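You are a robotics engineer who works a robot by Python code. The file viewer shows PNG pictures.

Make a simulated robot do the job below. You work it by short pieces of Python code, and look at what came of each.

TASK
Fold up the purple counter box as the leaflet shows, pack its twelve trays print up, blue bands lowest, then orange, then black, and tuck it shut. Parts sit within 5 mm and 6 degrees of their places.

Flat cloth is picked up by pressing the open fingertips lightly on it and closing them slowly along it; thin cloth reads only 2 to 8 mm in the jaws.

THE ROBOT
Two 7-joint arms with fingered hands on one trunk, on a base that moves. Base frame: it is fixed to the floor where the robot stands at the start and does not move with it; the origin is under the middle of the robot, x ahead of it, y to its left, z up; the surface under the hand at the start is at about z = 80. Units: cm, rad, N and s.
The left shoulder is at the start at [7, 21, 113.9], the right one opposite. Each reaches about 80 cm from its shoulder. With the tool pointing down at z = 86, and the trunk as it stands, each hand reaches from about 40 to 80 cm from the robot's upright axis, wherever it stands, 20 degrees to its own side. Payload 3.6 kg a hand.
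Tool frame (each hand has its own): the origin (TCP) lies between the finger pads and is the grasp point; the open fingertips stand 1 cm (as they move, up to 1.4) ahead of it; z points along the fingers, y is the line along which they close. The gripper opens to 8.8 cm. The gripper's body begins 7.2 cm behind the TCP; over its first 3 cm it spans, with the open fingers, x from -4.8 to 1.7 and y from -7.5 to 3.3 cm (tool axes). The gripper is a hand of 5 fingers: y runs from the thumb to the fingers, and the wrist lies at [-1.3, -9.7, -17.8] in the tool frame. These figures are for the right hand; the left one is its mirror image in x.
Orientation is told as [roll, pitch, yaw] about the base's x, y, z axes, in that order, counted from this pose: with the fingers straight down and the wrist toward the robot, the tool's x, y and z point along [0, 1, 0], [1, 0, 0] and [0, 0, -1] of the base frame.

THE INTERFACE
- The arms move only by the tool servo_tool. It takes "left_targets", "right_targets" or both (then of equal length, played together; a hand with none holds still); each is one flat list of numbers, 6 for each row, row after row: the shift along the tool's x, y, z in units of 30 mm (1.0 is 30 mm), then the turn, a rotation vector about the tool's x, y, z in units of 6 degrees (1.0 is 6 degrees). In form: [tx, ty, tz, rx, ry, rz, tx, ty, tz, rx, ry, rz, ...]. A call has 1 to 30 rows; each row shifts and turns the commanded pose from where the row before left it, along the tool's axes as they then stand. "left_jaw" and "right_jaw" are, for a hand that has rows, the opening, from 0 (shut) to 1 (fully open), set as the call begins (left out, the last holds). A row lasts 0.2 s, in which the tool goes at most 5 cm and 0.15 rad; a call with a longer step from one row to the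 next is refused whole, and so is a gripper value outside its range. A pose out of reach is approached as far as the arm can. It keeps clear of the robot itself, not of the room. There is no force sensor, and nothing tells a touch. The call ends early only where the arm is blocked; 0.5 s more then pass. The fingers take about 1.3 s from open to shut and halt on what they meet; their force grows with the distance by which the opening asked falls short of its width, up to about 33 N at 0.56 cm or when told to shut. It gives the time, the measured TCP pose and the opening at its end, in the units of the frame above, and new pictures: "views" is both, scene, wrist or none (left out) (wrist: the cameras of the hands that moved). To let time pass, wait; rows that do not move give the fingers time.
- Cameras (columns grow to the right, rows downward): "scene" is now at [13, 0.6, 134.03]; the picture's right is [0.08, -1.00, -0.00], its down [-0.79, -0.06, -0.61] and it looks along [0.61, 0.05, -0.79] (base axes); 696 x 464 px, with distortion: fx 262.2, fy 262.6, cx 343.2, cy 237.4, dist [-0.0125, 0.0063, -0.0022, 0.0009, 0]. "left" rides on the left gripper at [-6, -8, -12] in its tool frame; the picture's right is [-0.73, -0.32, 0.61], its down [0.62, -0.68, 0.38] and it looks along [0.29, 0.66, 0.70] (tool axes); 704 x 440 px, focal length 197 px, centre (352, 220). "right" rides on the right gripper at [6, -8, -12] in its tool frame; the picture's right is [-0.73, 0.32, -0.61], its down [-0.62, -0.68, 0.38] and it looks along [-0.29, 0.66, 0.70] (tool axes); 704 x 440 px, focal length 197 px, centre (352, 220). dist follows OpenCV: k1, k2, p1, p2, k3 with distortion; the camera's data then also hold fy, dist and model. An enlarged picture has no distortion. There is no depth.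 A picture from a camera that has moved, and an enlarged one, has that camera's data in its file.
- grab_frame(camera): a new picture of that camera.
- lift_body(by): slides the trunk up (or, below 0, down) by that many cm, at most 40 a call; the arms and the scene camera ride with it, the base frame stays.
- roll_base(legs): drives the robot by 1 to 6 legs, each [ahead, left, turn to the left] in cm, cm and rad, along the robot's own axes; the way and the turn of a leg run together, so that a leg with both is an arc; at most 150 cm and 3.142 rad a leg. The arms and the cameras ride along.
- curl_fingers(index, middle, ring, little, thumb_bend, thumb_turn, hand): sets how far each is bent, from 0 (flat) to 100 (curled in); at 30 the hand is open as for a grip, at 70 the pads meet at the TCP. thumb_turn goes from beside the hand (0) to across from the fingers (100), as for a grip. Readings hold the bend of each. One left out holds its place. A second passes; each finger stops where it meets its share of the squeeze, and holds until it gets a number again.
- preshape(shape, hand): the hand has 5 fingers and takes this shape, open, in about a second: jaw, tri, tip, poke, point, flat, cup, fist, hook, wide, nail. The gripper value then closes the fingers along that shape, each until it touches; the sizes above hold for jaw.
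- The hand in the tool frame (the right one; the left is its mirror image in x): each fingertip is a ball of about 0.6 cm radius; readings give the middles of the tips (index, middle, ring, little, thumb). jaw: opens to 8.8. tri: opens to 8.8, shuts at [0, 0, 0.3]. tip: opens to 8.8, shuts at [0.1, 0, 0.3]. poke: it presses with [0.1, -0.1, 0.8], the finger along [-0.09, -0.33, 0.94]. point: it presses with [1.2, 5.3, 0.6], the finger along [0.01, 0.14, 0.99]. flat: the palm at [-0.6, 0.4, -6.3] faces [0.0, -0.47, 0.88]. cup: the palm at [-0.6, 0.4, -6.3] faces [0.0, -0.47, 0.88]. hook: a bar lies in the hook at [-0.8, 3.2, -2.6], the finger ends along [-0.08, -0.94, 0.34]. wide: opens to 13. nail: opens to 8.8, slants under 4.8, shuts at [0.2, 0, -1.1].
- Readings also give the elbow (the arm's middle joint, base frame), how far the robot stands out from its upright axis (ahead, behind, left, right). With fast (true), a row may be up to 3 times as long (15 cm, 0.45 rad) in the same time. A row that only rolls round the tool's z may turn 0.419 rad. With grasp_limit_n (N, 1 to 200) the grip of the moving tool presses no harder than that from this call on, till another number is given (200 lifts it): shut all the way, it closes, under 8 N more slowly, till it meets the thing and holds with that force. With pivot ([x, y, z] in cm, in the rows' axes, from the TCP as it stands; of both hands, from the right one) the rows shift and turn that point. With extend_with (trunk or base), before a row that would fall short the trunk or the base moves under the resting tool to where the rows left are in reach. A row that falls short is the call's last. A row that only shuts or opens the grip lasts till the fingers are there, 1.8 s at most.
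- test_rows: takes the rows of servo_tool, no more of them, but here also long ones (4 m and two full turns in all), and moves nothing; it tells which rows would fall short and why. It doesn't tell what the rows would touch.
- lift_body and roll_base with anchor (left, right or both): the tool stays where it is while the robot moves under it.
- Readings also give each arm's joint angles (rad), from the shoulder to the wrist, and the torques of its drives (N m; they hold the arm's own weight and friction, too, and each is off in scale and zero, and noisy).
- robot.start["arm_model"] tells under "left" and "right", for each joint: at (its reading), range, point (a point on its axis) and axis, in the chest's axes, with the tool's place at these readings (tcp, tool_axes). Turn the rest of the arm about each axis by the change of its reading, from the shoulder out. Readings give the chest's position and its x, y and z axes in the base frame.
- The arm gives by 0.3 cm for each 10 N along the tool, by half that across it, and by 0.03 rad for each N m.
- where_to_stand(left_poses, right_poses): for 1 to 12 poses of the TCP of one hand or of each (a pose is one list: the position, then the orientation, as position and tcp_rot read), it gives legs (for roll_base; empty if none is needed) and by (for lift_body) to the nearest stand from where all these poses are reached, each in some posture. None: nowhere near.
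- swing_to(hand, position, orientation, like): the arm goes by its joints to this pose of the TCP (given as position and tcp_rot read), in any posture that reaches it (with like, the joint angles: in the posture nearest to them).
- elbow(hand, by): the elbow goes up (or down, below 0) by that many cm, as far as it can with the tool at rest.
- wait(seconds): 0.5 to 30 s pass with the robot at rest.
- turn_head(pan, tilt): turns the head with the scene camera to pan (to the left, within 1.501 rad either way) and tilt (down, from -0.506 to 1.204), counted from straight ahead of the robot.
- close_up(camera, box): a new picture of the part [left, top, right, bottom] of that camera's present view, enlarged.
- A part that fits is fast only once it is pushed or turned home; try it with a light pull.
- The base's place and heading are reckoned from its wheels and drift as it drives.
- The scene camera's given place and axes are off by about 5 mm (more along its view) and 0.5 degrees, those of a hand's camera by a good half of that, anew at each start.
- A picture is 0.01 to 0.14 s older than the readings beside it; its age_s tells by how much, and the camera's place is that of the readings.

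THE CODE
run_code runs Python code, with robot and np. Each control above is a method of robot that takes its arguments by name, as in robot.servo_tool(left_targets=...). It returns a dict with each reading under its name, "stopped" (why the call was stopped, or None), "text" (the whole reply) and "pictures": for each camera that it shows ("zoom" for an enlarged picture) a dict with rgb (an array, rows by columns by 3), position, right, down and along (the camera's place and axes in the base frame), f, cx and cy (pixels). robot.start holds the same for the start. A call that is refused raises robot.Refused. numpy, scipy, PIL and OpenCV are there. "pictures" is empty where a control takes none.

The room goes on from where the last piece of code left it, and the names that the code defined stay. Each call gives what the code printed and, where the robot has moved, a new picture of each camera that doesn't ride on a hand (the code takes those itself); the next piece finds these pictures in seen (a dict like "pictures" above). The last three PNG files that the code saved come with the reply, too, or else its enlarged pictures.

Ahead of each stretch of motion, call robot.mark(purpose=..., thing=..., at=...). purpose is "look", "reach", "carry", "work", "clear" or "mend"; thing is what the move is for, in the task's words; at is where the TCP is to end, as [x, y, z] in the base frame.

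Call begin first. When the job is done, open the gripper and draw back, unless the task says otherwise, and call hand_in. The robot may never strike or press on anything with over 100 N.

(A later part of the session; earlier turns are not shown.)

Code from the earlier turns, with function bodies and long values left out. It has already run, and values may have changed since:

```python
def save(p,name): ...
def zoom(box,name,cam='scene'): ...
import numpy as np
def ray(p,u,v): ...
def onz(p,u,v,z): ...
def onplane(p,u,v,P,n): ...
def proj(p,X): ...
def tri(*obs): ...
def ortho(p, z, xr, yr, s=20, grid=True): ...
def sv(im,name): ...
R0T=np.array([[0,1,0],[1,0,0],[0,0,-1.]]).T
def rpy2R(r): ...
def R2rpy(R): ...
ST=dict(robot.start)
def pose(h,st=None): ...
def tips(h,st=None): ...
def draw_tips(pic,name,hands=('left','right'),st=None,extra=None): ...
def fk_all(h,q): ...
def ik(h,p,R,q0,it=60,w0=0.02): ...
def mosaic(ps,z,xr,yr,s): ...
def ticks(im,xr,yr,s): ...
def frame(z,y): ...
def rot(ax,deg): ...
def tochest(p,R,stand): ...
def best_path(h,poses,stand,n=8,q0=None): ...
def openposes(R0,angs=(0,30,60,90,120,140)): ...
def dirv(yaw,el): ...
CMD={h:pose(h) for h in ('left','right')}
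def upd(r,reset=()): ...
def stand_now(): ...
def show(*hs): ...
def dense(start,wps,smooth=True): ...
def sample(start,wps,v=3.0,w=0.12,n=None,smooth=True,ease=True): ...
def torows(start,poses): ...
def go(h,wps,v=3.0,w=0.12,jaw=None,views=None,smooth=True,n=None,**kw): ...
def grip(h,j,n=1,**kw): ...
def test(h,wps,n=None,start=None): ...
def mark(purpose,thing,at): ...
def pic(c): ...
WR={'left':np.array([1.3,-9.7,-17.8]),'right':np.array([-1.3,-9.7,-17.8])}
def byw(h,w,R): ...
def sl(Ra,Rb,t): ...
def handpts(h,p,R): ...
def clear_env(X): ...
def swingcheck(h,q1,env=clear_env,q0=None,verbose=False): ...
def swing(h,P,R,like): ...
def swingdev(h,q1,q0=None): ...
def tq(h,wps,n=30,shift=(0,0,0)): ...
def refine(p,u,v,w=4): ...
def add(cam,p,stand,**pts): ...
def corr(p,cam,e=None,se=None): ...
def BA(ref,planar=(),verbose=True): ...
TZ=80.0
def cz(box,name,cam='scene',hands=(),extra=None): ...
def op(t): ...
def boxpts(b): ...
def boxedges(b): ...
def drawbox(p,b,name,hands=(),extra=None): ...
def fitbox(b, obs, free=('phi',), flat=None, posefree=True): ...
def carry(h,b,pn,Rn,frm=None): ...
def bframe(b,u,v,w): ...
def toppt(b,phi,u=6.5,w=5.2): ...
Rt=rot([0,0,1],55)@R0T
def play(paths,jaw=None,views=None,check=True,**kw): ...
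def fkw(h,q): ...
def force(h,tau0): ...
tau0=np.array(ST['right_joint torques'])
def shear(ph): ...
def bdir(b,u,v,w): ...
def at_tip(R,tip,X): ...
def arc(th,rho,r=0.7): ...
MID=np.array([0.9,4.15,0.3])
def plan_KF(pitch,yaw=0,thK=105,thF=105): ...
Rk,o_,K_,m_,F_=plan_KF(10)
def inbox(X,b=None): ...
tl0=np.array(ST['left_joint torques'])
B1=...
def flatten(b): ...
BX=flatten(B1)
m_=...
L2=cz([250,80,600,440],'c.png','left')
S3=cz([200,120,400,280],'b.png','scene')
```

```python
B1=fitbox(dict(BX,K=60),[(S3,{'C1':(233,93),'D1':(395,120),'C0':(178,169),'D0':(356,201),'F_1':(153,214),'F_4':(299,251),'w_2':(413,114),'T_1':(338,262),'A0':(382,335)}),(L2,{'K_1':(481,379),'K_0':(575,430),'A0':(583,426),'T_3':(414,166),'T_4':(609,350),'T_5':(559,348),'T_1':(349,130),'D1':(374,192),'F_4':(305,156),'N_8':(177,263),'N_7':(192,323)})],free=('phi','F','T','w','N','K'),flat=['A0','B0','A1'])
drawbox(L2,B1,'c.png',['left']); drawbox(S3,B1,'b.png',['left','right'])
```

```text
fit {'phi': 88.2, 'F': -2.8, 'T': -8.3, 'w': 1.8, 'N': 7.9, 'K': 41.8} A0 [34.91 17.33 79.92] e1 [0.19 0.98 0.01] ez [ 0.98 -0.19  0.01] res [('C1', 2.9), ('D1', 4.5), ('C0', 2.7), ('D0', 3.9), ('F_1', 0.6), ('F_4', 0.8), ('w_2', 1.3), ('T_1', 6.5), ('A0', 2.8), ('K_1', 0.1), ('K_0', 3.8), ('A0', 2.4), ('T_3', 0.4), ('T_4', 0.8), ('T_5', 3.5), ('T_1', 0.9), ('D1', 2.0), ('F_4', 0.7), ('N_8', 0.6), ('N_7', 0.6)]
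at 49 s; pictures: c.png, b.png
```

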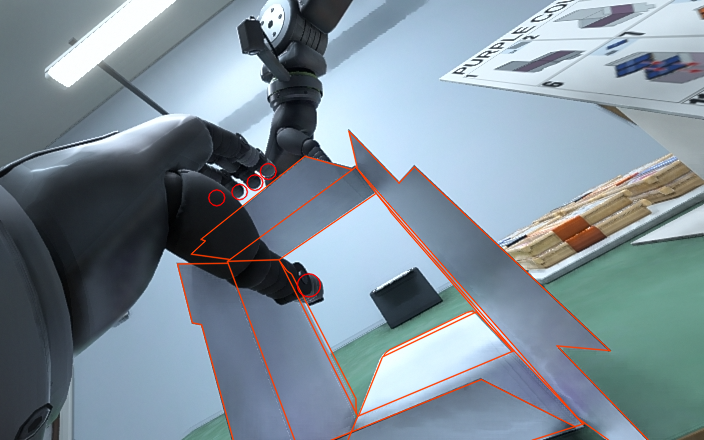

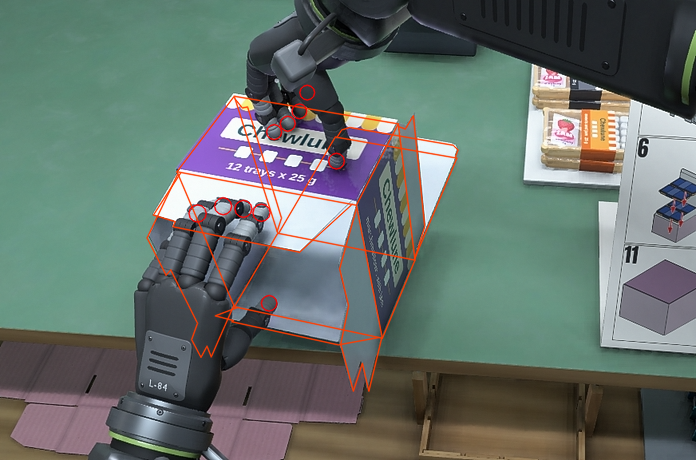

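```python
BX=flatten(B1)
Rk0=frame(BX['R'][:,2],[0,0,1]); Rk5=sl(Rk,Rk0,0.5)
MIDo=np.array([0.9,5.0,0.3])
F_=[at_tip(Rk,MIDo,bframe(BX,6.9,16.2,-4.6)),at_tip(Rk,MIDo,bframe(BX,6.9,14.2,-4.6)),at_tip(Rk5,MIDo,bframe(BX,6.9,12.7,-3.9)),at_tip(Rk0,MIDo,bframe(BX,6.9,12.9,-2.2)),at_tip(Rk0,MIDo,bframe(BX,6.9,13.0,-0.75))]
mark('work','bottom flaps of the box',F_[-1][0])
r=go('left',F_,v=1.2,jaw=1.0); show(); print(inbox(tips('left')),force('right',tau0))
upd(robot.wait(seconds=5))
L2=cz([250,80,600,440],'c.png','left'); drawbox(L2,dict(BX,K=90,F=90),'c.png',['left'])
S3=cz([200,120,400,280],'b.png','scene'); R2=cz([90,110,410,400],'a.png','right')
```

```text
left p [34.83 23.45 88.05] z [ 0.98 -0.18 -0.  ] y [ 0. -0.  1.] err [-0.16  0.03  0.  ] 0.3deg gap 8.01 q [ 0.12  0.6  -0.69  1.59 -2.2  -0.97  2.66]
right p [40.48 22.31 97.17] z [ 0.01  0.   -1.  ] y [0.57 0.82 0.01] err [-0.02  0.08  0.38] 0.4deg gap 5.21 q [ 1.63 -0.1  -1.64  0.94  1.6  -0.89  0.09]
[[ 5.45 12.87 -1.  ]
 [ 6.87 12.99 -0.8 ]
 [ 8.23 13.05 -1.16]
 [ 9.67 12.78 -2.82]
 [ 6.    3.   -1.12]] [-0.11 -2.01 -7.9 ]
at 58 s; pictures: scene, c.png, b.png, a.png
```

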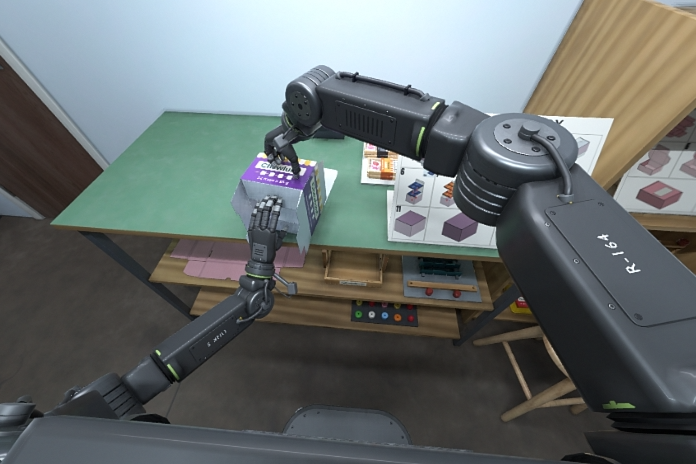

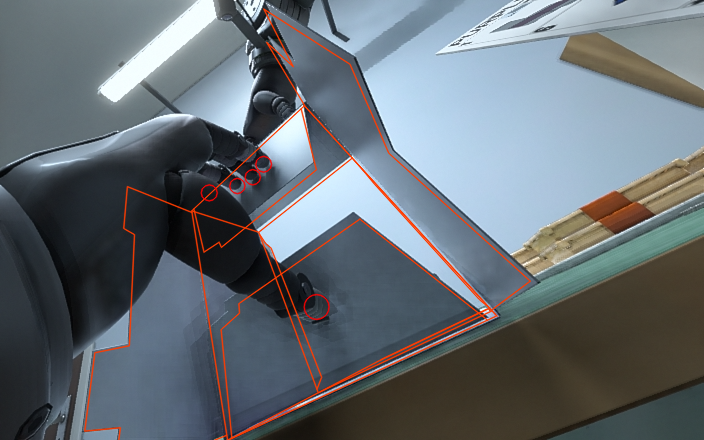

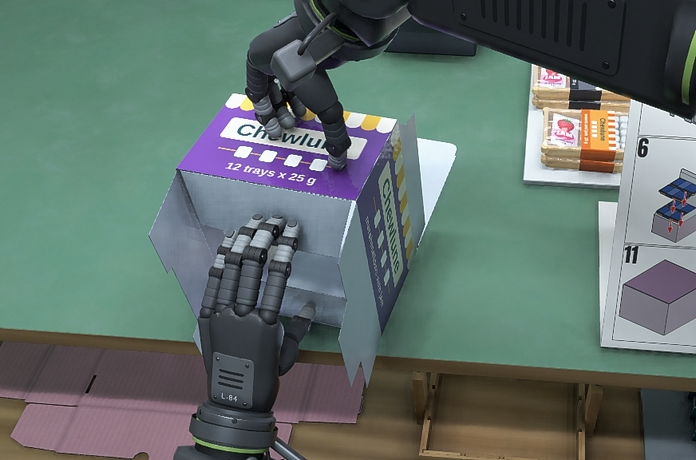

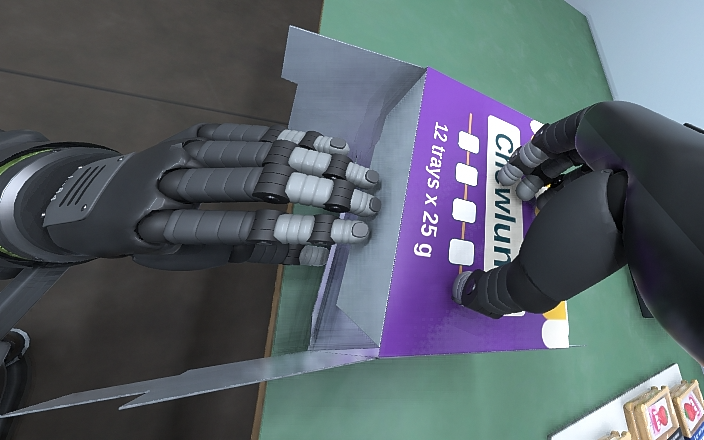

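```python
w_=(bframe(BX,6.6,8.2,-9.5),Rk0)
mark('clear','bottom flaps of the box',w_[0])
r=go('left',[w_],v=2.5); show(); print(force('right',tau0))
L2=cz([250,80,600,440],'c.png','left'); drawbox(L2,dict(BX,K=42,F=42),'c.png',['left'])
S3=cz([200,120,400,280],'b.png','scene'); drawbox(S3,dict(BX,K=42,F=42),'b.png')
R2=cz([90,110,410,400],'a.png','right')
```

```text
left p [26.97 25.53 88.41] z [ 0.98 -0.18 -0.01] y [ 0.01 -0.    1.  ] err [ 0.17 -0.04  0.16] 0.3deg gap 7.97 q [-0.13  0.75 -0.63  1.83 -2.19 -1.05  2.61]
right p [40.52 22.29 97.17] z [ 0.01  0.   -1.  ] y [0.57 0.82 0.  ] err [0.02 0.06 0.38] 0.3deg gap 5.33 q [ 1.63 -0.1  -1.64  0.93  1.6  -0.9   0.08]
[-1.2  -1.85 -7.37]
at 62 s; pictures: scene, c.png, b.png, a.png
```

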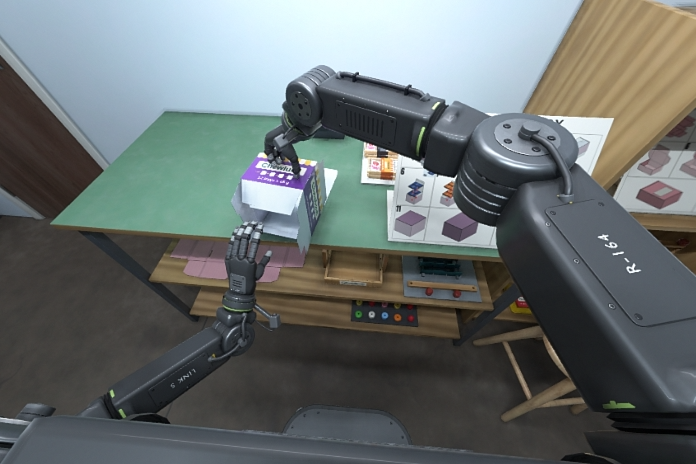

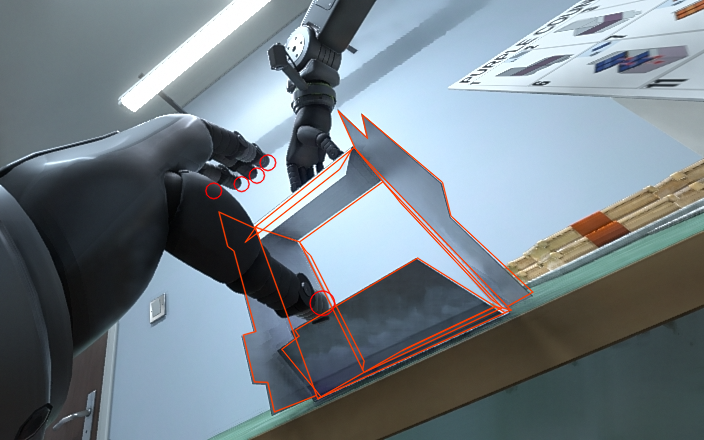

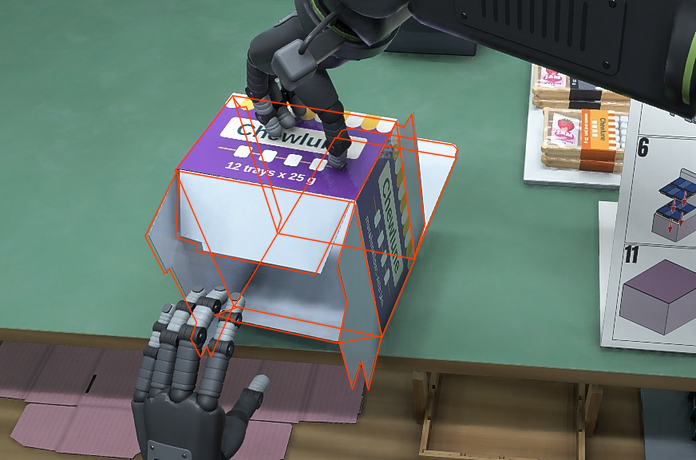

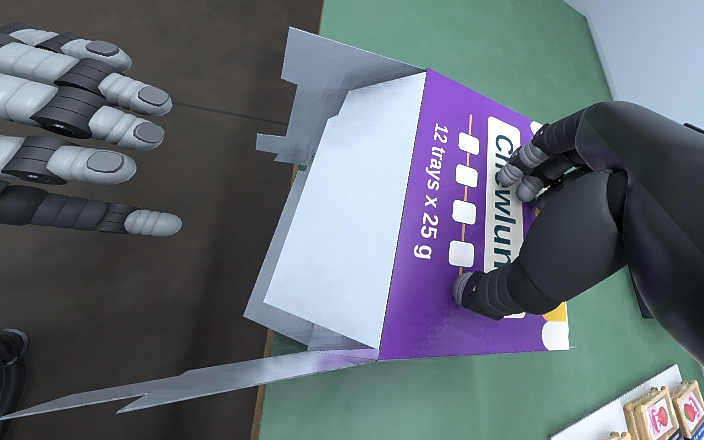

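```python
def sh(b,u,v,w): return bframe(b,u+v/np.tan(np.radians(b['phi'])),v,w)   # sheared box coordinates
hd=bdir(BX,-0.73,0,0.68); hd/=np.linalg.norm(hd); be=np.radians(32)
Rc=frame(hd*np.sin(be)-np.array([0,0,1])*np.cos(be),hd)
IDXL=np.array([-0.48,4.55,0.32])
Pc=at_tip(Rc,IDXL,sh(BX,9.2,16.72,1.4))[0]; print(Pc,inbox(Pc+Rc@[0,-4.55,0.2]),inbox(Pc+Rc@WR['left']))
def rposes(yaw):
    Rr=frame(bdir(BX,np.sin(np.radians(yaw)),0,np.cos(np.radians(yaw))),[0,0,1])
    return [(bframe(BX,5.0,8,-9),Rr),(bframe(BX,5.2,8,-1),Rr),(bframe(BX,3,8,-12),Rr),(bframe(BX,-4,8,-6),Rr),(bframe(BX,6.5,8,-1),Rr)]
qr0=np.array([0.4,0.3,-0.8,1.5,-2.0,-1.0,2.3])
for stand in [(-19,5,0,114),(-15,12,0,114),(-15,18,0,114),(-15,24,0,114),(-15,30,0,114),(-15,14,0,104),(-15,20,0,106)]:
    b=best_path('right',rposes(5),stand,n=6); bl=best_path('left',[(Pc,Rc)],stand,q0=ST['left_joint angles']); bt=best_path('right',[CMD['right']],stand,q0=ST['right_joint angles'])
    print(stand,round(b[0],2),b[1][min(1,len(b[1])-1)],'| left',round(bl[0],2),bl[1][0],'| top',round(bt[0],2))
```

```text
[36.35 30.29 94.63] [15.75 12.   -3.55] [ 26.81  24.54 -12.08]
(-19, 5, 0, 114) -5.6 [ 0.29 -0.4  -1.04  0.74  0.88  1.41 -1.12] | left -35.47 [ 2.7   1.53 -2.57  2.2  -0.22  0.19  1.34] | top 0.28
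(-15, 12, 0, 114) 0.12 [ 0.24 -0.23 -0.94  1.08 -2.27 -1.27  2.03] | left -29.83 [ 2.36  0.99 -2.57  2.05 -1.93 -0.39  3.  ] | top 0.47
(-15, 18, 0, 114) 0.26 [ 0.11 -0.11 -0.8   1.31  0.78  1.13 -1.05] | left 0.3 [ 0.36  0.54 -0.17  1.96 -1.82  1.11  2.6 ] | top 0.48
(-15, 24, 0, 114) 0.35 [ 0.02 -0.   -0.69  1.48  0.73  1.03 -0.97] | left 0.22 [ 0.38  0.32 -0.21  1.99 -2.05  1.2   2.66] | top 0.47
(-15, 30, 0, 114) 0.39 [-0.05  0.09 -0.57  1.59  0.71  0.95 -0.87] | left 0.17 [ 0.4   0.13 -0.27  1.98 -2.25  1.24  2.68] | top 0.47
(-15, 14, 0, 104) 0.28 [ 0.29 -0.09 -1.01  1.54 -1.99 -1.11  1.67] | left 0.54 [ 1.81  1.23 -1.84  1.97 -0.8   0.41  2.37] | top 0.41
(-15, 20, 0, 106) 0.37 [ 0.14  0.   -0.85  1.66  1.02  0.98 -1.34] | left 0.17 [ 0.57  0.52 -0.2   2.03 -1.87  1.24  2.83] | top 0.42
at 62 s; pictures: none, as the robot has not moved
```

```python
mark('reach','bottom flaps of the box',pose('left')[0]+[2,16,0])
cr=CMD['right']
r=upd(robot.roll_base(legs=[[2,16,0]],anchor='right'),reset=('left',)); show(); print(ST['robot x, y, heading'],ST['right_joint torques'])
S3=cz([280,125,480,285],'b.png','scene'); drawbox(S3,dict(BX,K=42,F=42),'b.png',['right'])
R2=cz([90,110,410,400],'a.png','right'); drawbox(R2,dict(BX,K=42,F=42),'a.png',['right'])
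```

```text
left p [28.92 41.4  88.56] z [ 0.98 -0.19 -0.  ] y [ 0. -0.  1.] err [0. 0. 0.] 0.0deg gap 7.97 q [-0.13  0.75 -0.63  1.83 -2.19 -1.05  2.61]
right p [40.61 22.09 97.15] z [ 0.01  0.   -1.  ] y [0.58 0.82 0.01] err [ 0.11 -0.14  0.36] 0.5deg gap 5.26 q [ 1.62  0.44 -1.61  1.51  1.54 -0.9   0.13]
[-16.6, 21.31, -0.008] [10.58, 0.4, 3.85, -0.11, -0.03, -0.39, 0.02]
at 67 s; pictures: scene, b.png, a.png
```

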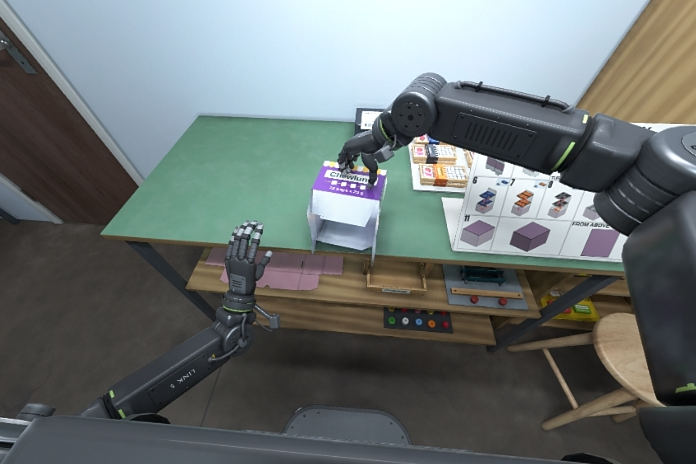

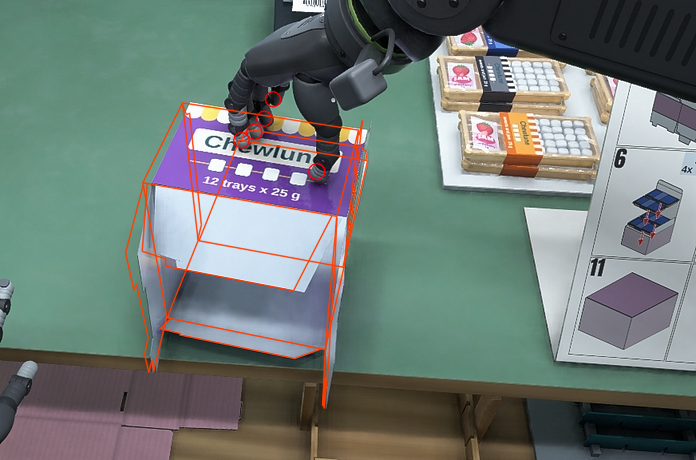

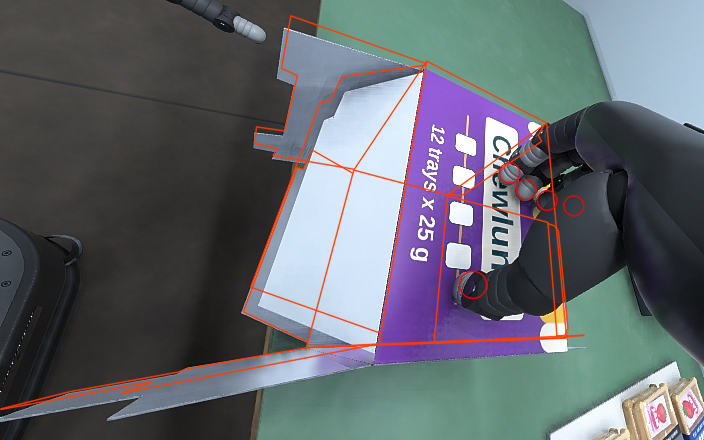

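```python
S3=cz([295,150,411,260],'b.png','scene')
L2=cz([330,60,704,440],'c.png','left')
```

```text
at 70 s; pictures: b.png, c.png
```

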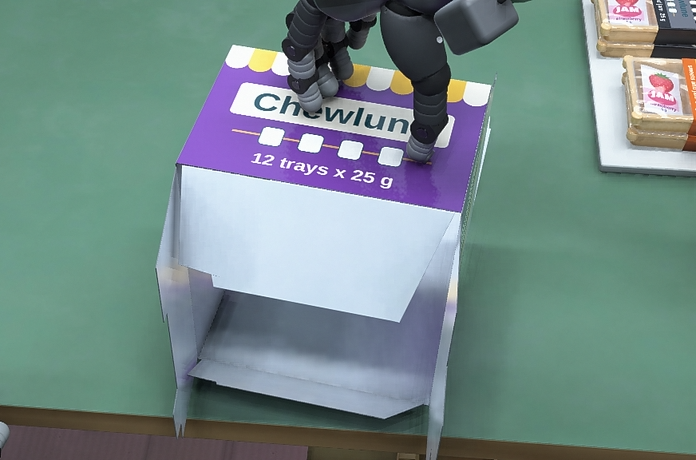

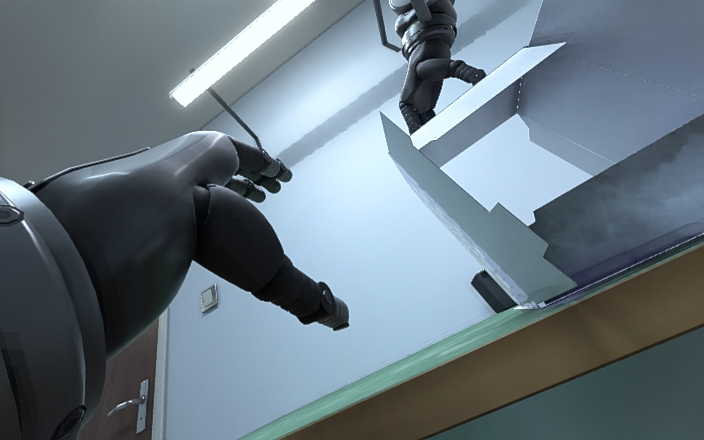

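```python
B1=fitbox(dict(BX,K=42,F=42),[(S3,{'C1':(233,45),'D1':(491,84),'C0':(176,163),'D0':(461,212),'F_3':(215,286),'F_4':(401,321),'K_1':(383,418),'K_4':(187,374),'N_8':(156,268)}),(L2,{'N_8':(380,112),'C0':(389,153),'N_3':(548,244),'N_4':(498,203),'N_1':(578,286),'B0':(532,305),'F_4':(567,42),'D1':(518,113)})],free=('phi','F','N','K'),flat=['A0','B0','A1'])
drawbox(S3,B1,'b.png',['right']); drawbox(L2,B1,'c.png')
BX=flatten(B1)
hd=bdir(BX,-0.73,0,0.68); hd/=np.linalg.norm(hd)
Rc=frame(hd*np.sin(be)-np.array([0,0,1])*np.cos(be),hd)
Pc=at_tip(Rc,IDXL,sh(BX,9.3,16.72,1.4))[0]; print(Pc,inbox(Pc+Rc@[0,-4.55,0.2]),inbox(tips('right')))
WL=[(np.array([30,41,96]),sl(CMD['left'][1],Rc,0.55)),(Pc+[-1,2,5],Rc),(Pc+[0,0,1.2],Rc)]
print(tq('left',WL+[(Pc,Rc)],n=16))
```

```text
fit {'phi': 91.1, 'F': 48.4, 'N': 11.0, 'K': 41.4} A0 [35.07 17.28 80.02] e1 [0.18 0.98 0.  ] ez [ 0.98 -0.18  0.01] res [('C1', 1.2), ('D1', 1.9), ('C0', 2.6), ('D0', 2.3), ('F_3', 0.5), ('F_4', 1.3), ('K_1', 1.1), ('K_4', 1.1), ('N_8', 5.5), ('N_8', 2.3), ('C0', 0.6), ('N_3', 0.5), ('N_4', 0.2), ('N_1', 4.7), ('B0', 4.9), ('F_4', 4.4), ('D1', 1.7)]
[36.32 29.52 94.63] [15.01 12.   -3.55] [[ 8.93 16.84  5.43]
 [ 8.24 16.77  6.73]
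 [ 7.77 17.09  8.11]
 [ 7.36 18.12  9.28]
 [ 2.67 16.91  3.18]]
every row is in reach
at 72 s; pictures: scene, b.png, c.png
```

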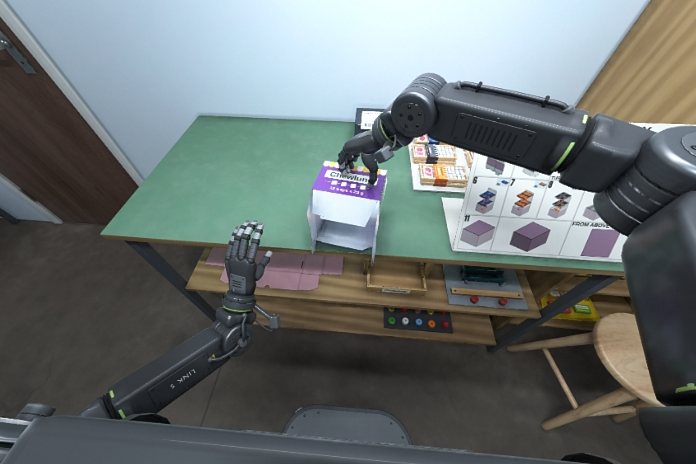

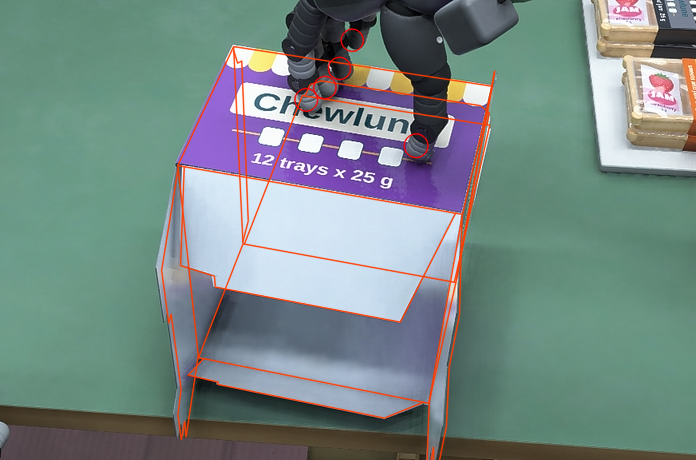

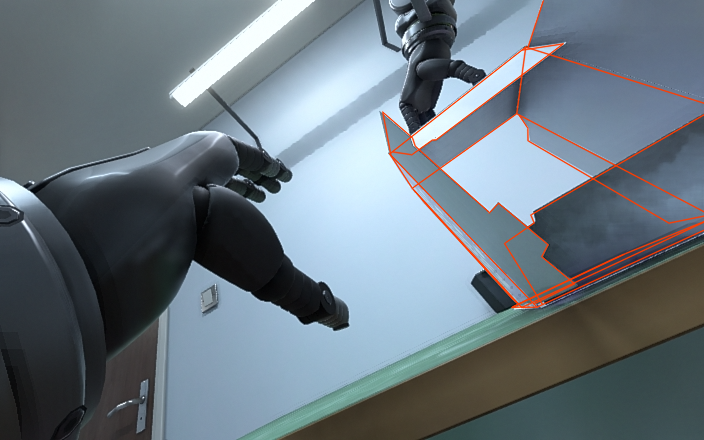

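```python
print(ST['left_fingertips'])
IDXL=np.array([-0.49,4.98,0.27])
Pc=at_tip(Rc,IDXL,sh(BX,9.5,16.72,1.35))[0]
WL=[(np.array([30,41,96]),sl(CMD['left'][1],Rc,0.55)),(Pc+[-1,2,5],Rc),(Pc+[0,0,0.9],Rc)]
mark('reach','purple counter box',Pc)
r=go('left',WL,v=3,w=0.14); show('left'); print(inbox(tips('left')))
tl0=np.array(ST['left_joint torques'])
for dz in (0.3,-0.1):
    r=play({'left':[(Pc+[0,0,dz],Rc)]}); print(dz,pose('left')[0]-CMD['left'][0],force('left',tl0),inbox(tips('left'))[:,1])
S3=cz([270,130,420,260],'b.png','scene',['left'])
L2=cz([230,100,560,440],'c.png','left',['left'])
```

```text
[[-0.52, 5.04, 0.19], [0.88, 4.99, 0.39], [2.24, 5.05, 0.04], [3.68, 4.77, -1.62], [-0.01, -5.0, 0.12]]
left p [36.25 29.99 95.31] z [ 0.28 -0.45 -0.85] y [ 0.46 -0.72  0.53] err [ 0.11 -0.03  0.05] 0.1deg gap 7.97 q [ 0.66  0.84 -0.69  1.95 -1.74  0.7   2.81]
[[ 9.16 17.76  1.46]
 [10.07 17.57  2.52]
 [11.1  17.89  3.43]
 [12.89 19.15  3.72]
 [15.76 12.51 -4.01]]
0.3 [ 0.07 -0.03  0.02] [-0.19 -0.18 -0.05] [17.15 16.95 17.28 18.54 11.87]
-0.1 [-0.08 -0.08  0.16] [-0.18  0.15 -1.05] [16.89 16.81 17.02 18.27 11.61]
at 79 s; pictures: scene, b.png, c.png
```

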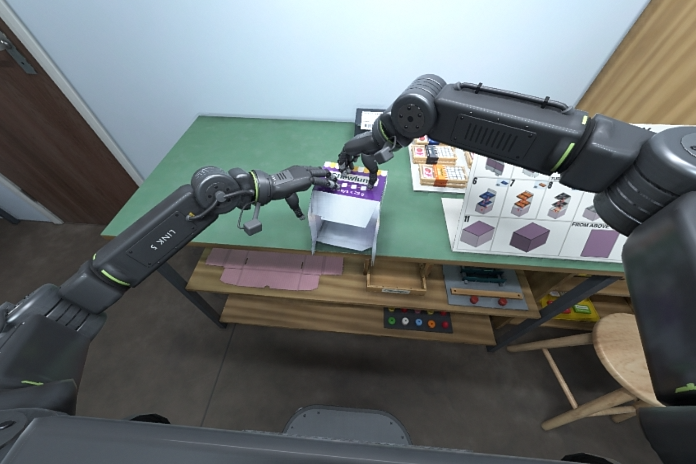

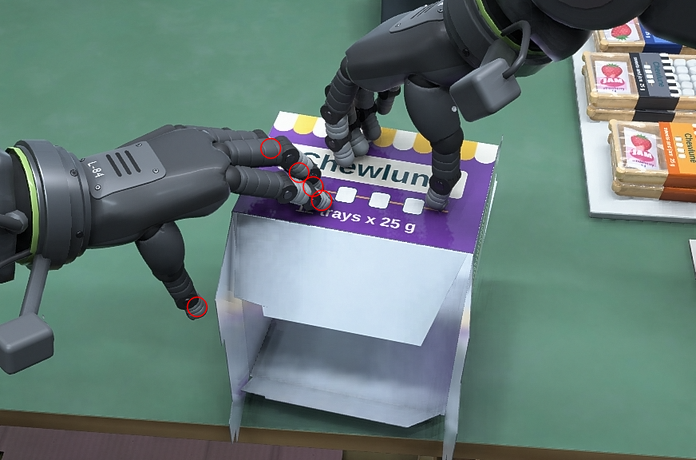

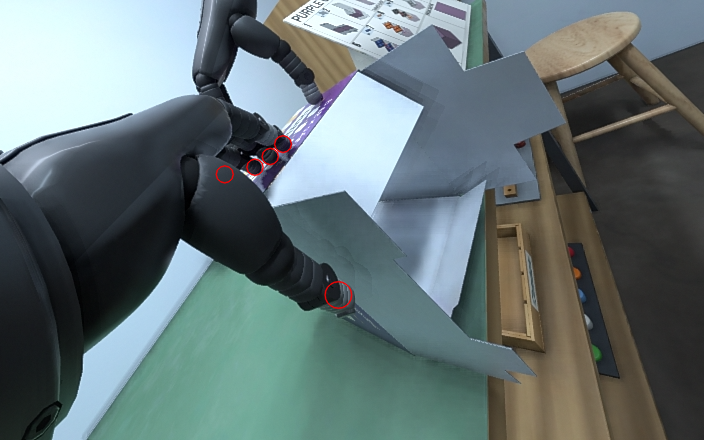

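```python
mark('work','purple counter box',Pc)
r=play({'left':[(Pc+[0,0,-0.55],Rc)]}); print(pose('left')[0]-CMD['left'][0],force('left',tl0),inbox(tips('left')))
def ori(yaw,pitch,roll=0): return rot([0,0,1],yaw)@rot([0,1,0],-pitch)@rot([1,0,0],roll)@R0T
yb=np.degrees(np.arctan2(BX['R'][1,2],BX['R'][0,2]))
Rr=ori(yb+3,90)
WR_=[(CMD['right'][0]+[-0.5,-0.7,3.5],Rt),byw('right',[22,11,116],ori(35,25)),byw('right',[10,19,102],ori(10,60)),byw('right',[4,24,86],ori(-4,86)),(bframe(BX,5.3,8.0,-10.5),Rr),(bframe(BX,5.3,8,-7),Rr)]
rest=[(bframe(BX,5.3,8,-1),Rr),(bframe(BX,4.5,8,-12),Rr),(bframe(BX,-4,8,-11),Rr),(bframe(BX,-3,8,-5),Rr),(bframe(BX,6.5,8,-1),Rr)]
print([w[0] for w in WR_]); print(tq('right',WR_+rest))
```

```text
[0.12 0.03 0.16] [-1.19  1.83 -4.75] [[ 9.27 16.49  1.52]
 [10.12 16.61  2.54]
 [11.17 16.59  3.41]
 [12.97 17.85  3.69]
 [15.82 11.15 -3.99]]
[array([ 40.  ,  21.53, 100.29]), array([ 34.62,  21.42, 103.97]), array([ 29.73,  23.8 , 101.5 ]), array([22.48, 24.01, 94.43]), array([25.71, 24.39, 88.05]), array([29.15, 23.76, 88.05])]
every row is in reach
at 80 s; pictures: scene
```

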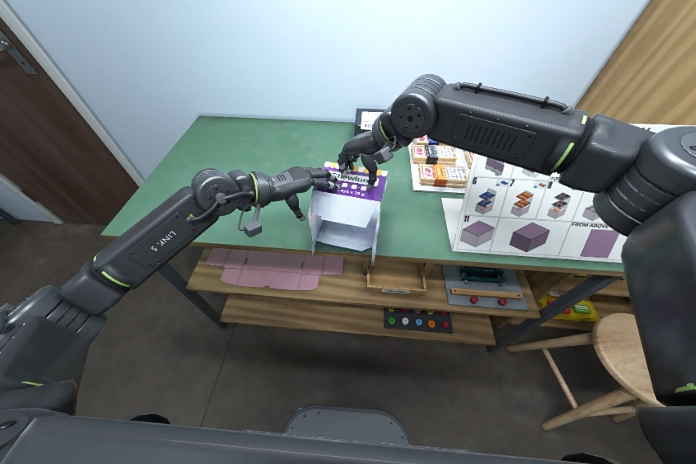

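```python
mark('reach','bottom flaps of the box',WR_[-1][0])
ps_=sample(CMD['right'],WR_,v=3.2,w=0.14)
r=play({'right':ps_[:2]}); r=play({'right':ps_[2:]},jaw={'right':0.95}); show(); print(inbox(tips('right')),force('left',tl0))
S3=cz([270,130,420,280],'b.png','scene',['right'])
L2=cz([230,100,560,440],'c.png','left'); drawbox(L2,BX,'c.png',['left','right'])
R2=cz([100,80,450,440],'a.png','right'); drawbox(R2,BX,'a.png',['left','right'])
```

```text
left p [36.17 29.99 94.2 ] z [ 0.29 -0.46 -0.84] y [ 0.45 -0.71  0.54] err [ 0.03 -0.03  0.39] 0.9deg gap 7.95 q [ 0.63  0.83 -0.69  1.93 -1.73  0.67  2.76]
right p [29.19 23.54 88.34] z [ 0.99 -0.14  0.01] y [-0.01 -0.    1.  ] err [ 0.04 -0.22  0.29] 0.5deg gap 8.21 q [ 0.13  0.07 -1.03  1.48 -2.14 -1.28  1.91]
[[ 5.63 12.88 -6.68]
 [ 4.17 13.1  -6.51]
 [ 2.75 13.05 -6.78]
 [ 1.33 13.   -8.25]
 [ 5.09  3.46 -6.72]] [-1.6   1.89 -9.23]
at 88 s; pictures: scene, b.png, c.png, a.png
```

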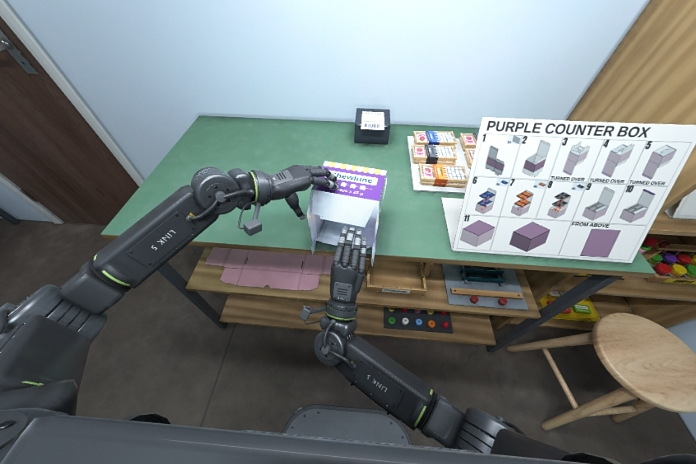

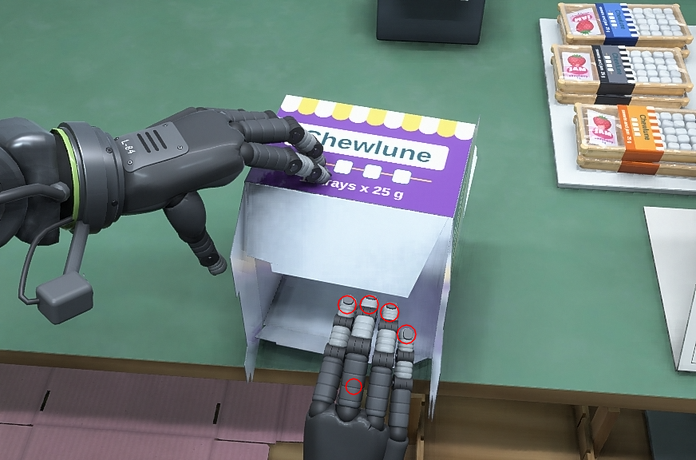

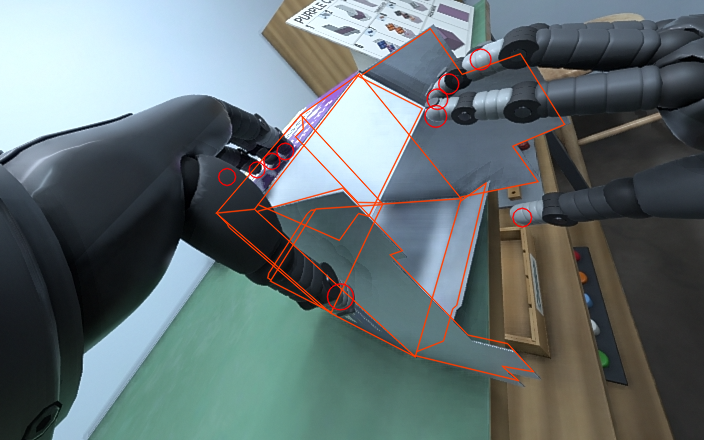

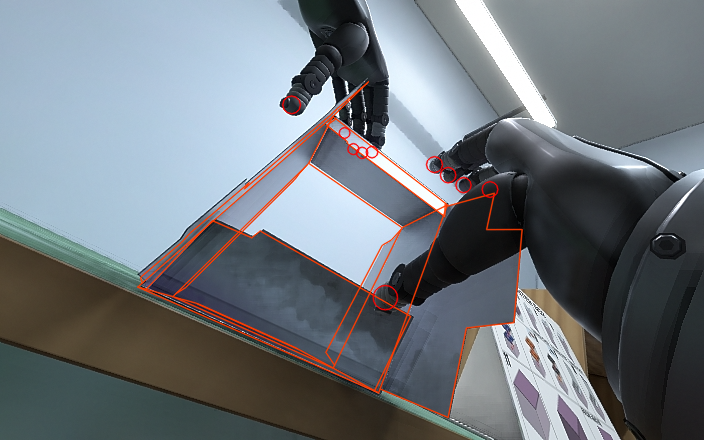

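```python
mark('work','bottom flaps of the box',bframe(BX,5.3,7.7,-1.0))
r=go('right',[(bframe(BX,5.3,7.6,-5.0),Rr),(bframe(BX,5.3,7.75,-1.0),Rr)],v=1.5); print(inbox(tips('right')))
mark('work','bottom flaps of the box',pose('left')[0])
r=upd(robot.curl_fingers(hand='left',thumb_bend=62)); print(ST['left_fingertips'],ST['left_bend']); print(inbox(tips('left')),force('left',tl0))
S3=cz([270,130,420,280],'b.png','scene',['left'])
L2=cz([230,100,560,440],'c.png','left')
R2=cz([100,80,450,440],'a.png','right')
```

```text
[[ 5.76 12.53 -0.69]
 [ 4.31 12.77 -0.56]
 [ 2.88 12.7  -0.79]
 [ 1.46 12.64 -2.26]
 [ 5.23  3.11 -0.68]]
[[-0.4, 4.6, 0.34], [0.97, 4.93, 0.34], [2.24, 5.05, 0.04], [3.68, 4.77, -1.62], [-0.37, -1.84, 0.25]] [33.0, 30.0, 30.0, 31.0, 47.0, 98.0]
[[ 9.48 16.42  1.24]
 [10.21 16.6   2.43]
 [11.12 16.92  3.31]
 [12.94 18.16  3.59]
 [13.48 12.99 -2.46]] [ -1.77   1.5  -10.16]
at 92 s; pictures: scene, b.png, c.png, a.png
```

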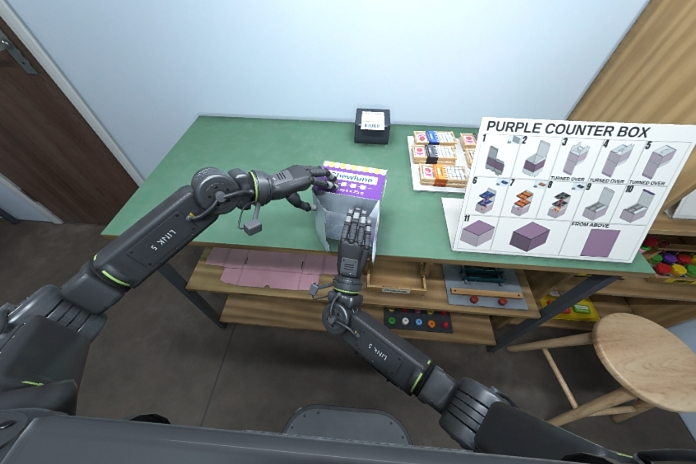

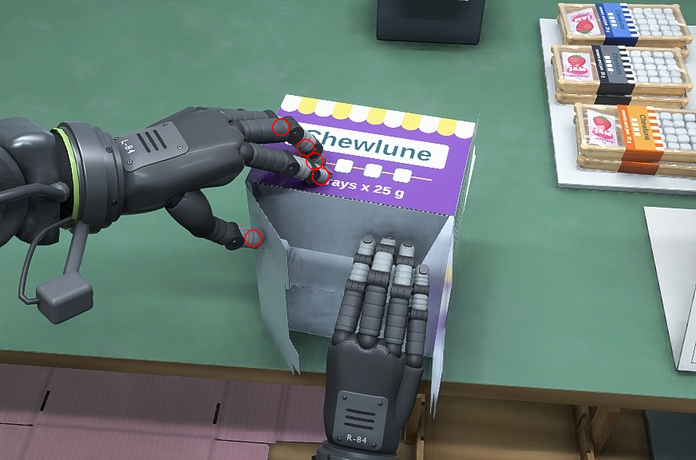

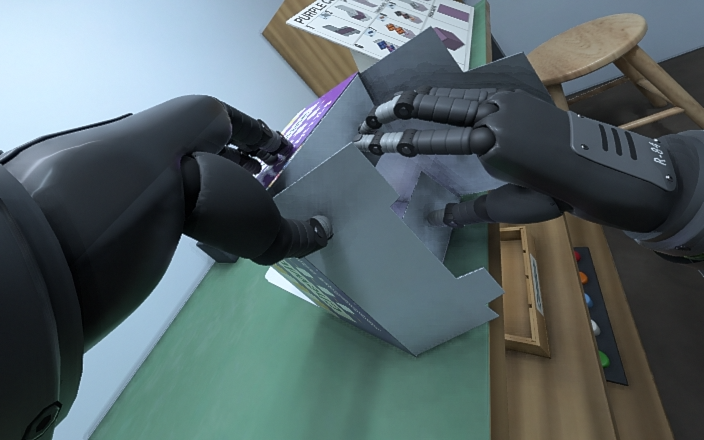

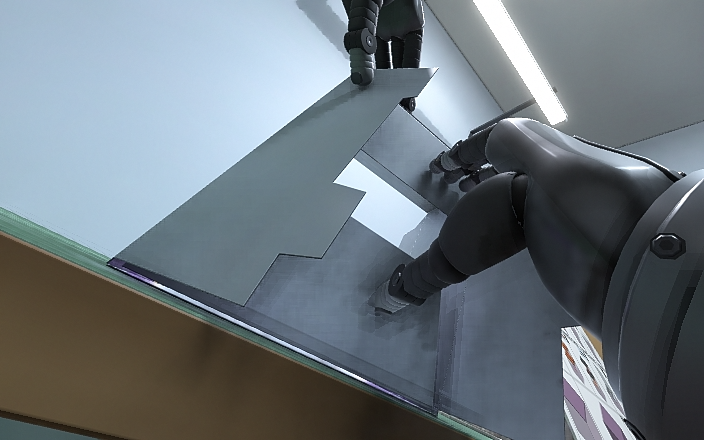

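```python
print(r['text'][:900])
r=upd(robot.curl_fingers(hand='left',thumb_bend=85)); print(ST['left_fingertips'],ST['left_bend']); print(inbox(tips('left')),force('left',tl0))
S3=cz([270,130,420,280],'b.png','scene',['left'])
L2=cz([230,100,560,440],'c.png','left',['left'])
R2=cz([100,80,450,440],'a.png','right',['left'])
```

```text
time: 92.1
left_position: [36.17, 29.99, 94.25]
left_tcp_rot: [0.002, -0.575, -1.001]
left_finger_gap: 4.94
left_shape: fingers
left_bend: [33.0, 30.0, 30.0, 31.0, 47.0, 98.0]
left_fingertips: [[-0.4, 4.6, 0.34], [0.97, 4.93, 0.34], [2.24, 5.05, 0.04], [3.68, 4.77, -1.62], [-0.37, -1.84, 0.25]]
left_joint angles: [0.634, 0.831, -0.686, 1.934, -1.726, 0.665, 2.765]
left_joint torques: [4.06, 4.64, 1.39, -0.15, -0.53, 1.48, -0.09]
left_elbow: [4.86, 63.45, 97.36]
right_position: [35.17, 22.57, 88.0]
right_tcp_rot: [2.695, -1.562, -2.835]
right_finger_gap: 8.14
right_shape: jaw
right_bend: [33.0, 32.0, 32.0, 32.0, 33.0, 98.0]
right_fingertips: [[0.54, 4.59, 0.29], [-0.91, 4.83, 0.35], [-2.33, 4.77, 0.06], [-3.68, 4.73, -1.47], [-0.03, -4.83, 0.18]]
right_joint angles: [0.264, 0.035, -0.979, 1.323, -2.086, -1.258, 2.002]
right_joint torques: [6.82, -2.86, 1.83, 3.98, -0.11, -0.08, 0.02]
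righ
[[-0.42, 4.48, 0.39], [0.92, 4.87, 0.27], [2.24, 5.05, 0.04], [3.55, 4.78, -1.59], [-0.67, 2.18, -1.56]] [33.0, 31.0, 30.0, 31.0, 100.0, 78.0]
[[ 9.66 16.46  1.11]
 [10.38 16.77  2.27]
 [11.27 17.06  3.25]
 [12.98 18.29  3.44]
 [11.67 16.84 -1.12]] [ -1.16   3.1  -12.42]
at 94 s; pictures: scene, b.png, c.png, a.png
```

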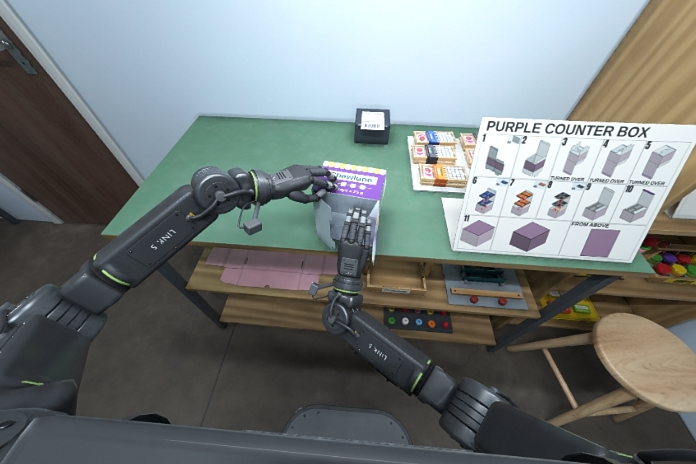

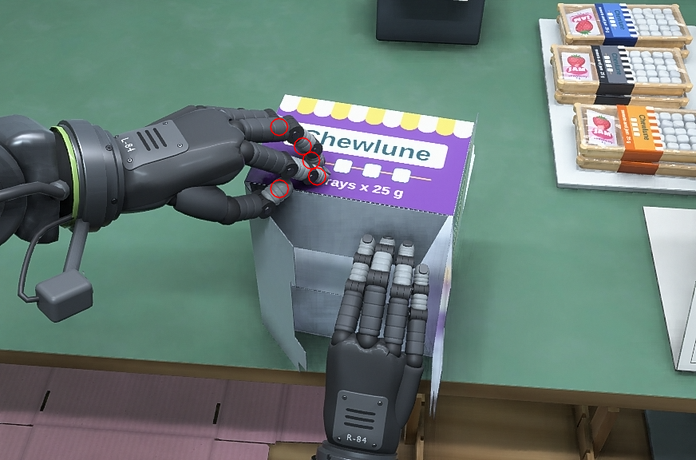

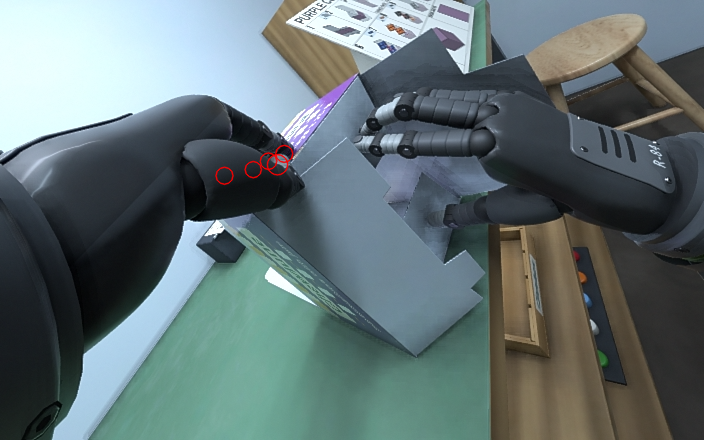

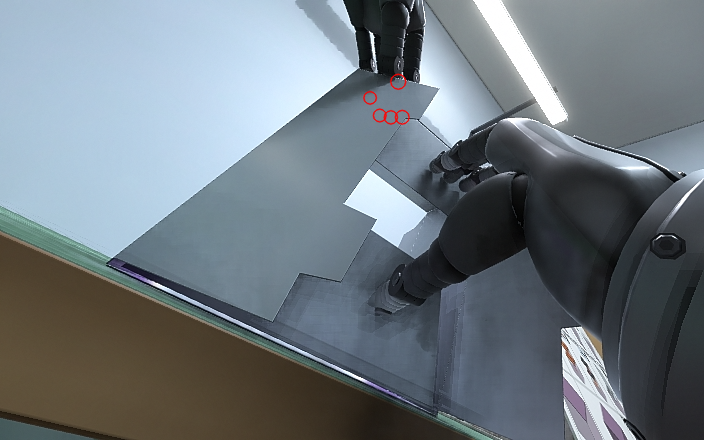

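```python
mark('mend','bottom flaps of the box',pose('left')[0])
r=upd(robot.curl_fingers(hand='left',thumb_bend=68)); print(ST['left_fingertips'],ST['left_bend']); print(inbox(tips('left')),force('left',tl0))
S3=cz([290,150,400,260],'b.png','scene',['left'])
L2=cz([230,100,560,440],'c.png','left',['left'])
R2=cz([100,80,450,440],'a.png','right',['left'])
```

```text
[[-0.42, 4.48, 0.39], [0.95, 4.95, 0.41], [2.24, 5.05, 0.04], [3.71, 4.69, -1.6], [-1.65, 0.58, -0.01]] [34.0, 30.0, 30.0, 30.0, 74.0, 83.0]
[[ 9.73 16.92  1.03]
 [10.37 17.15  2.31]
 [11.33 17.5   3.18]
 [13.2  18.68  3.46]
 [11.45 15.19 -2.28]] [  4.53  -0.32 -25.53]
at 96 s; pictures: scene, b.png, c.png, a.png
```

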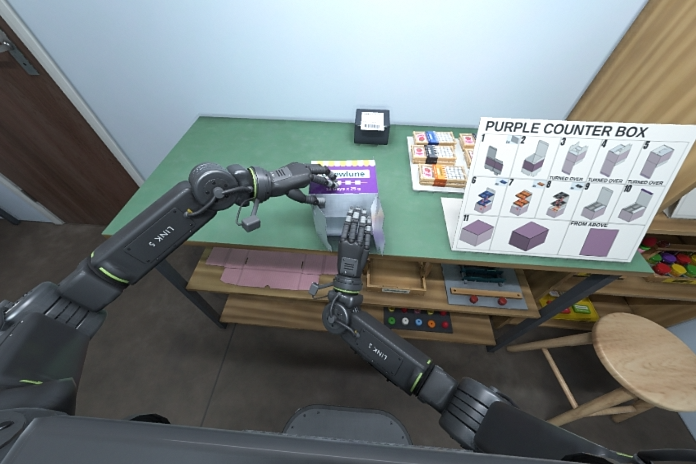

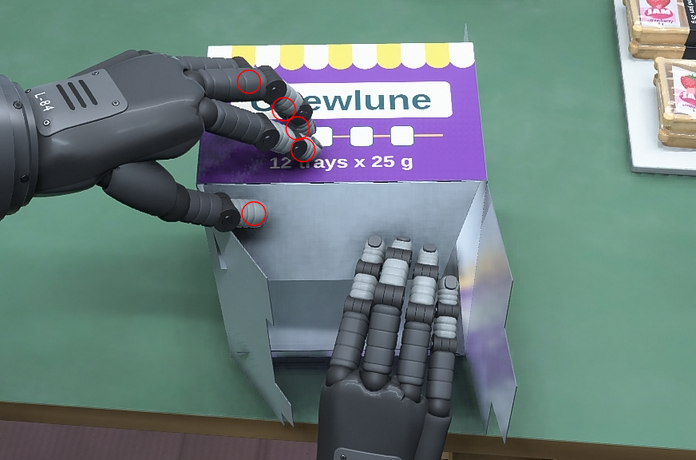

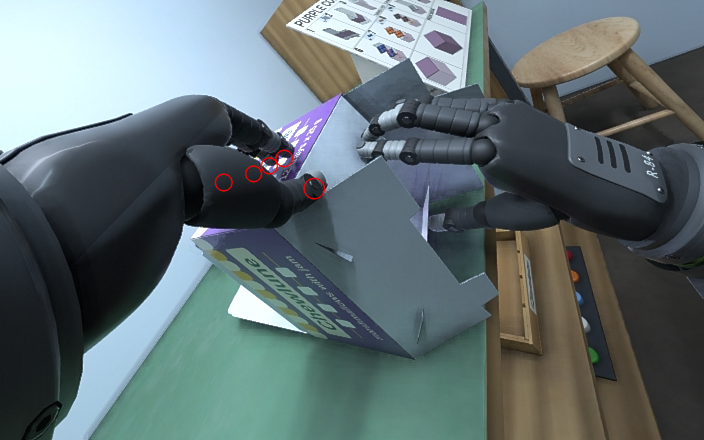

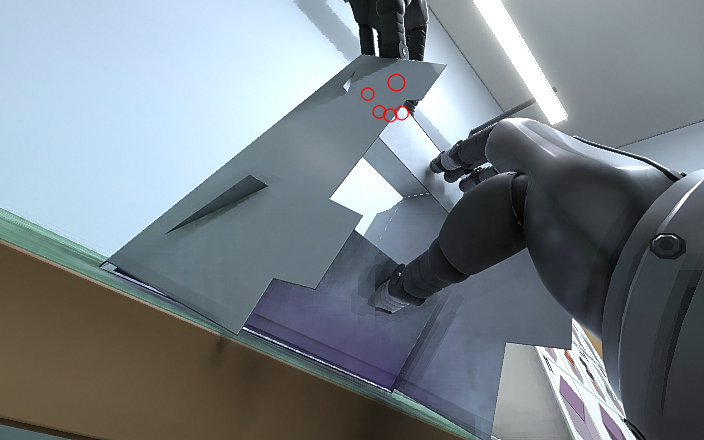

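```python
r=upd(robot.curl_fingers(hand='left',thumb_bend=82)); print(ST['left_fingertips'],ST['left_bend']); print(inbox(tips('left')),force('left',tl0))
S3=cz([290,150,400,260],'b.png','scene',['left'])
L2=cz([230,100,560,440],'c.png','left',['left'])
R2=cz([100,80,450,440],'a.png','right',['left'])
```

```text
[[-0.42, 4.48, 0.39], [0.95, 4.95, 0.41], [2.24, 5.05, 0.04], [3.71, 4.86, -1.58], [-1.33, 1.13, -0.68]] [34.0, 30.0, 30.0, 30.0, 91.0, 73.0]
[[ 9.63 16.66  1.01]
 [10.27 16.89  2.3 ]
 [11.23 17.24  3.16]
 [12.99 18.51  3.55]
 [11.5  15.8  -1.98]] [  2.44  -0.21 -20.54]
at 97 s; pictures: scene, b.png, c.png, a.png
```

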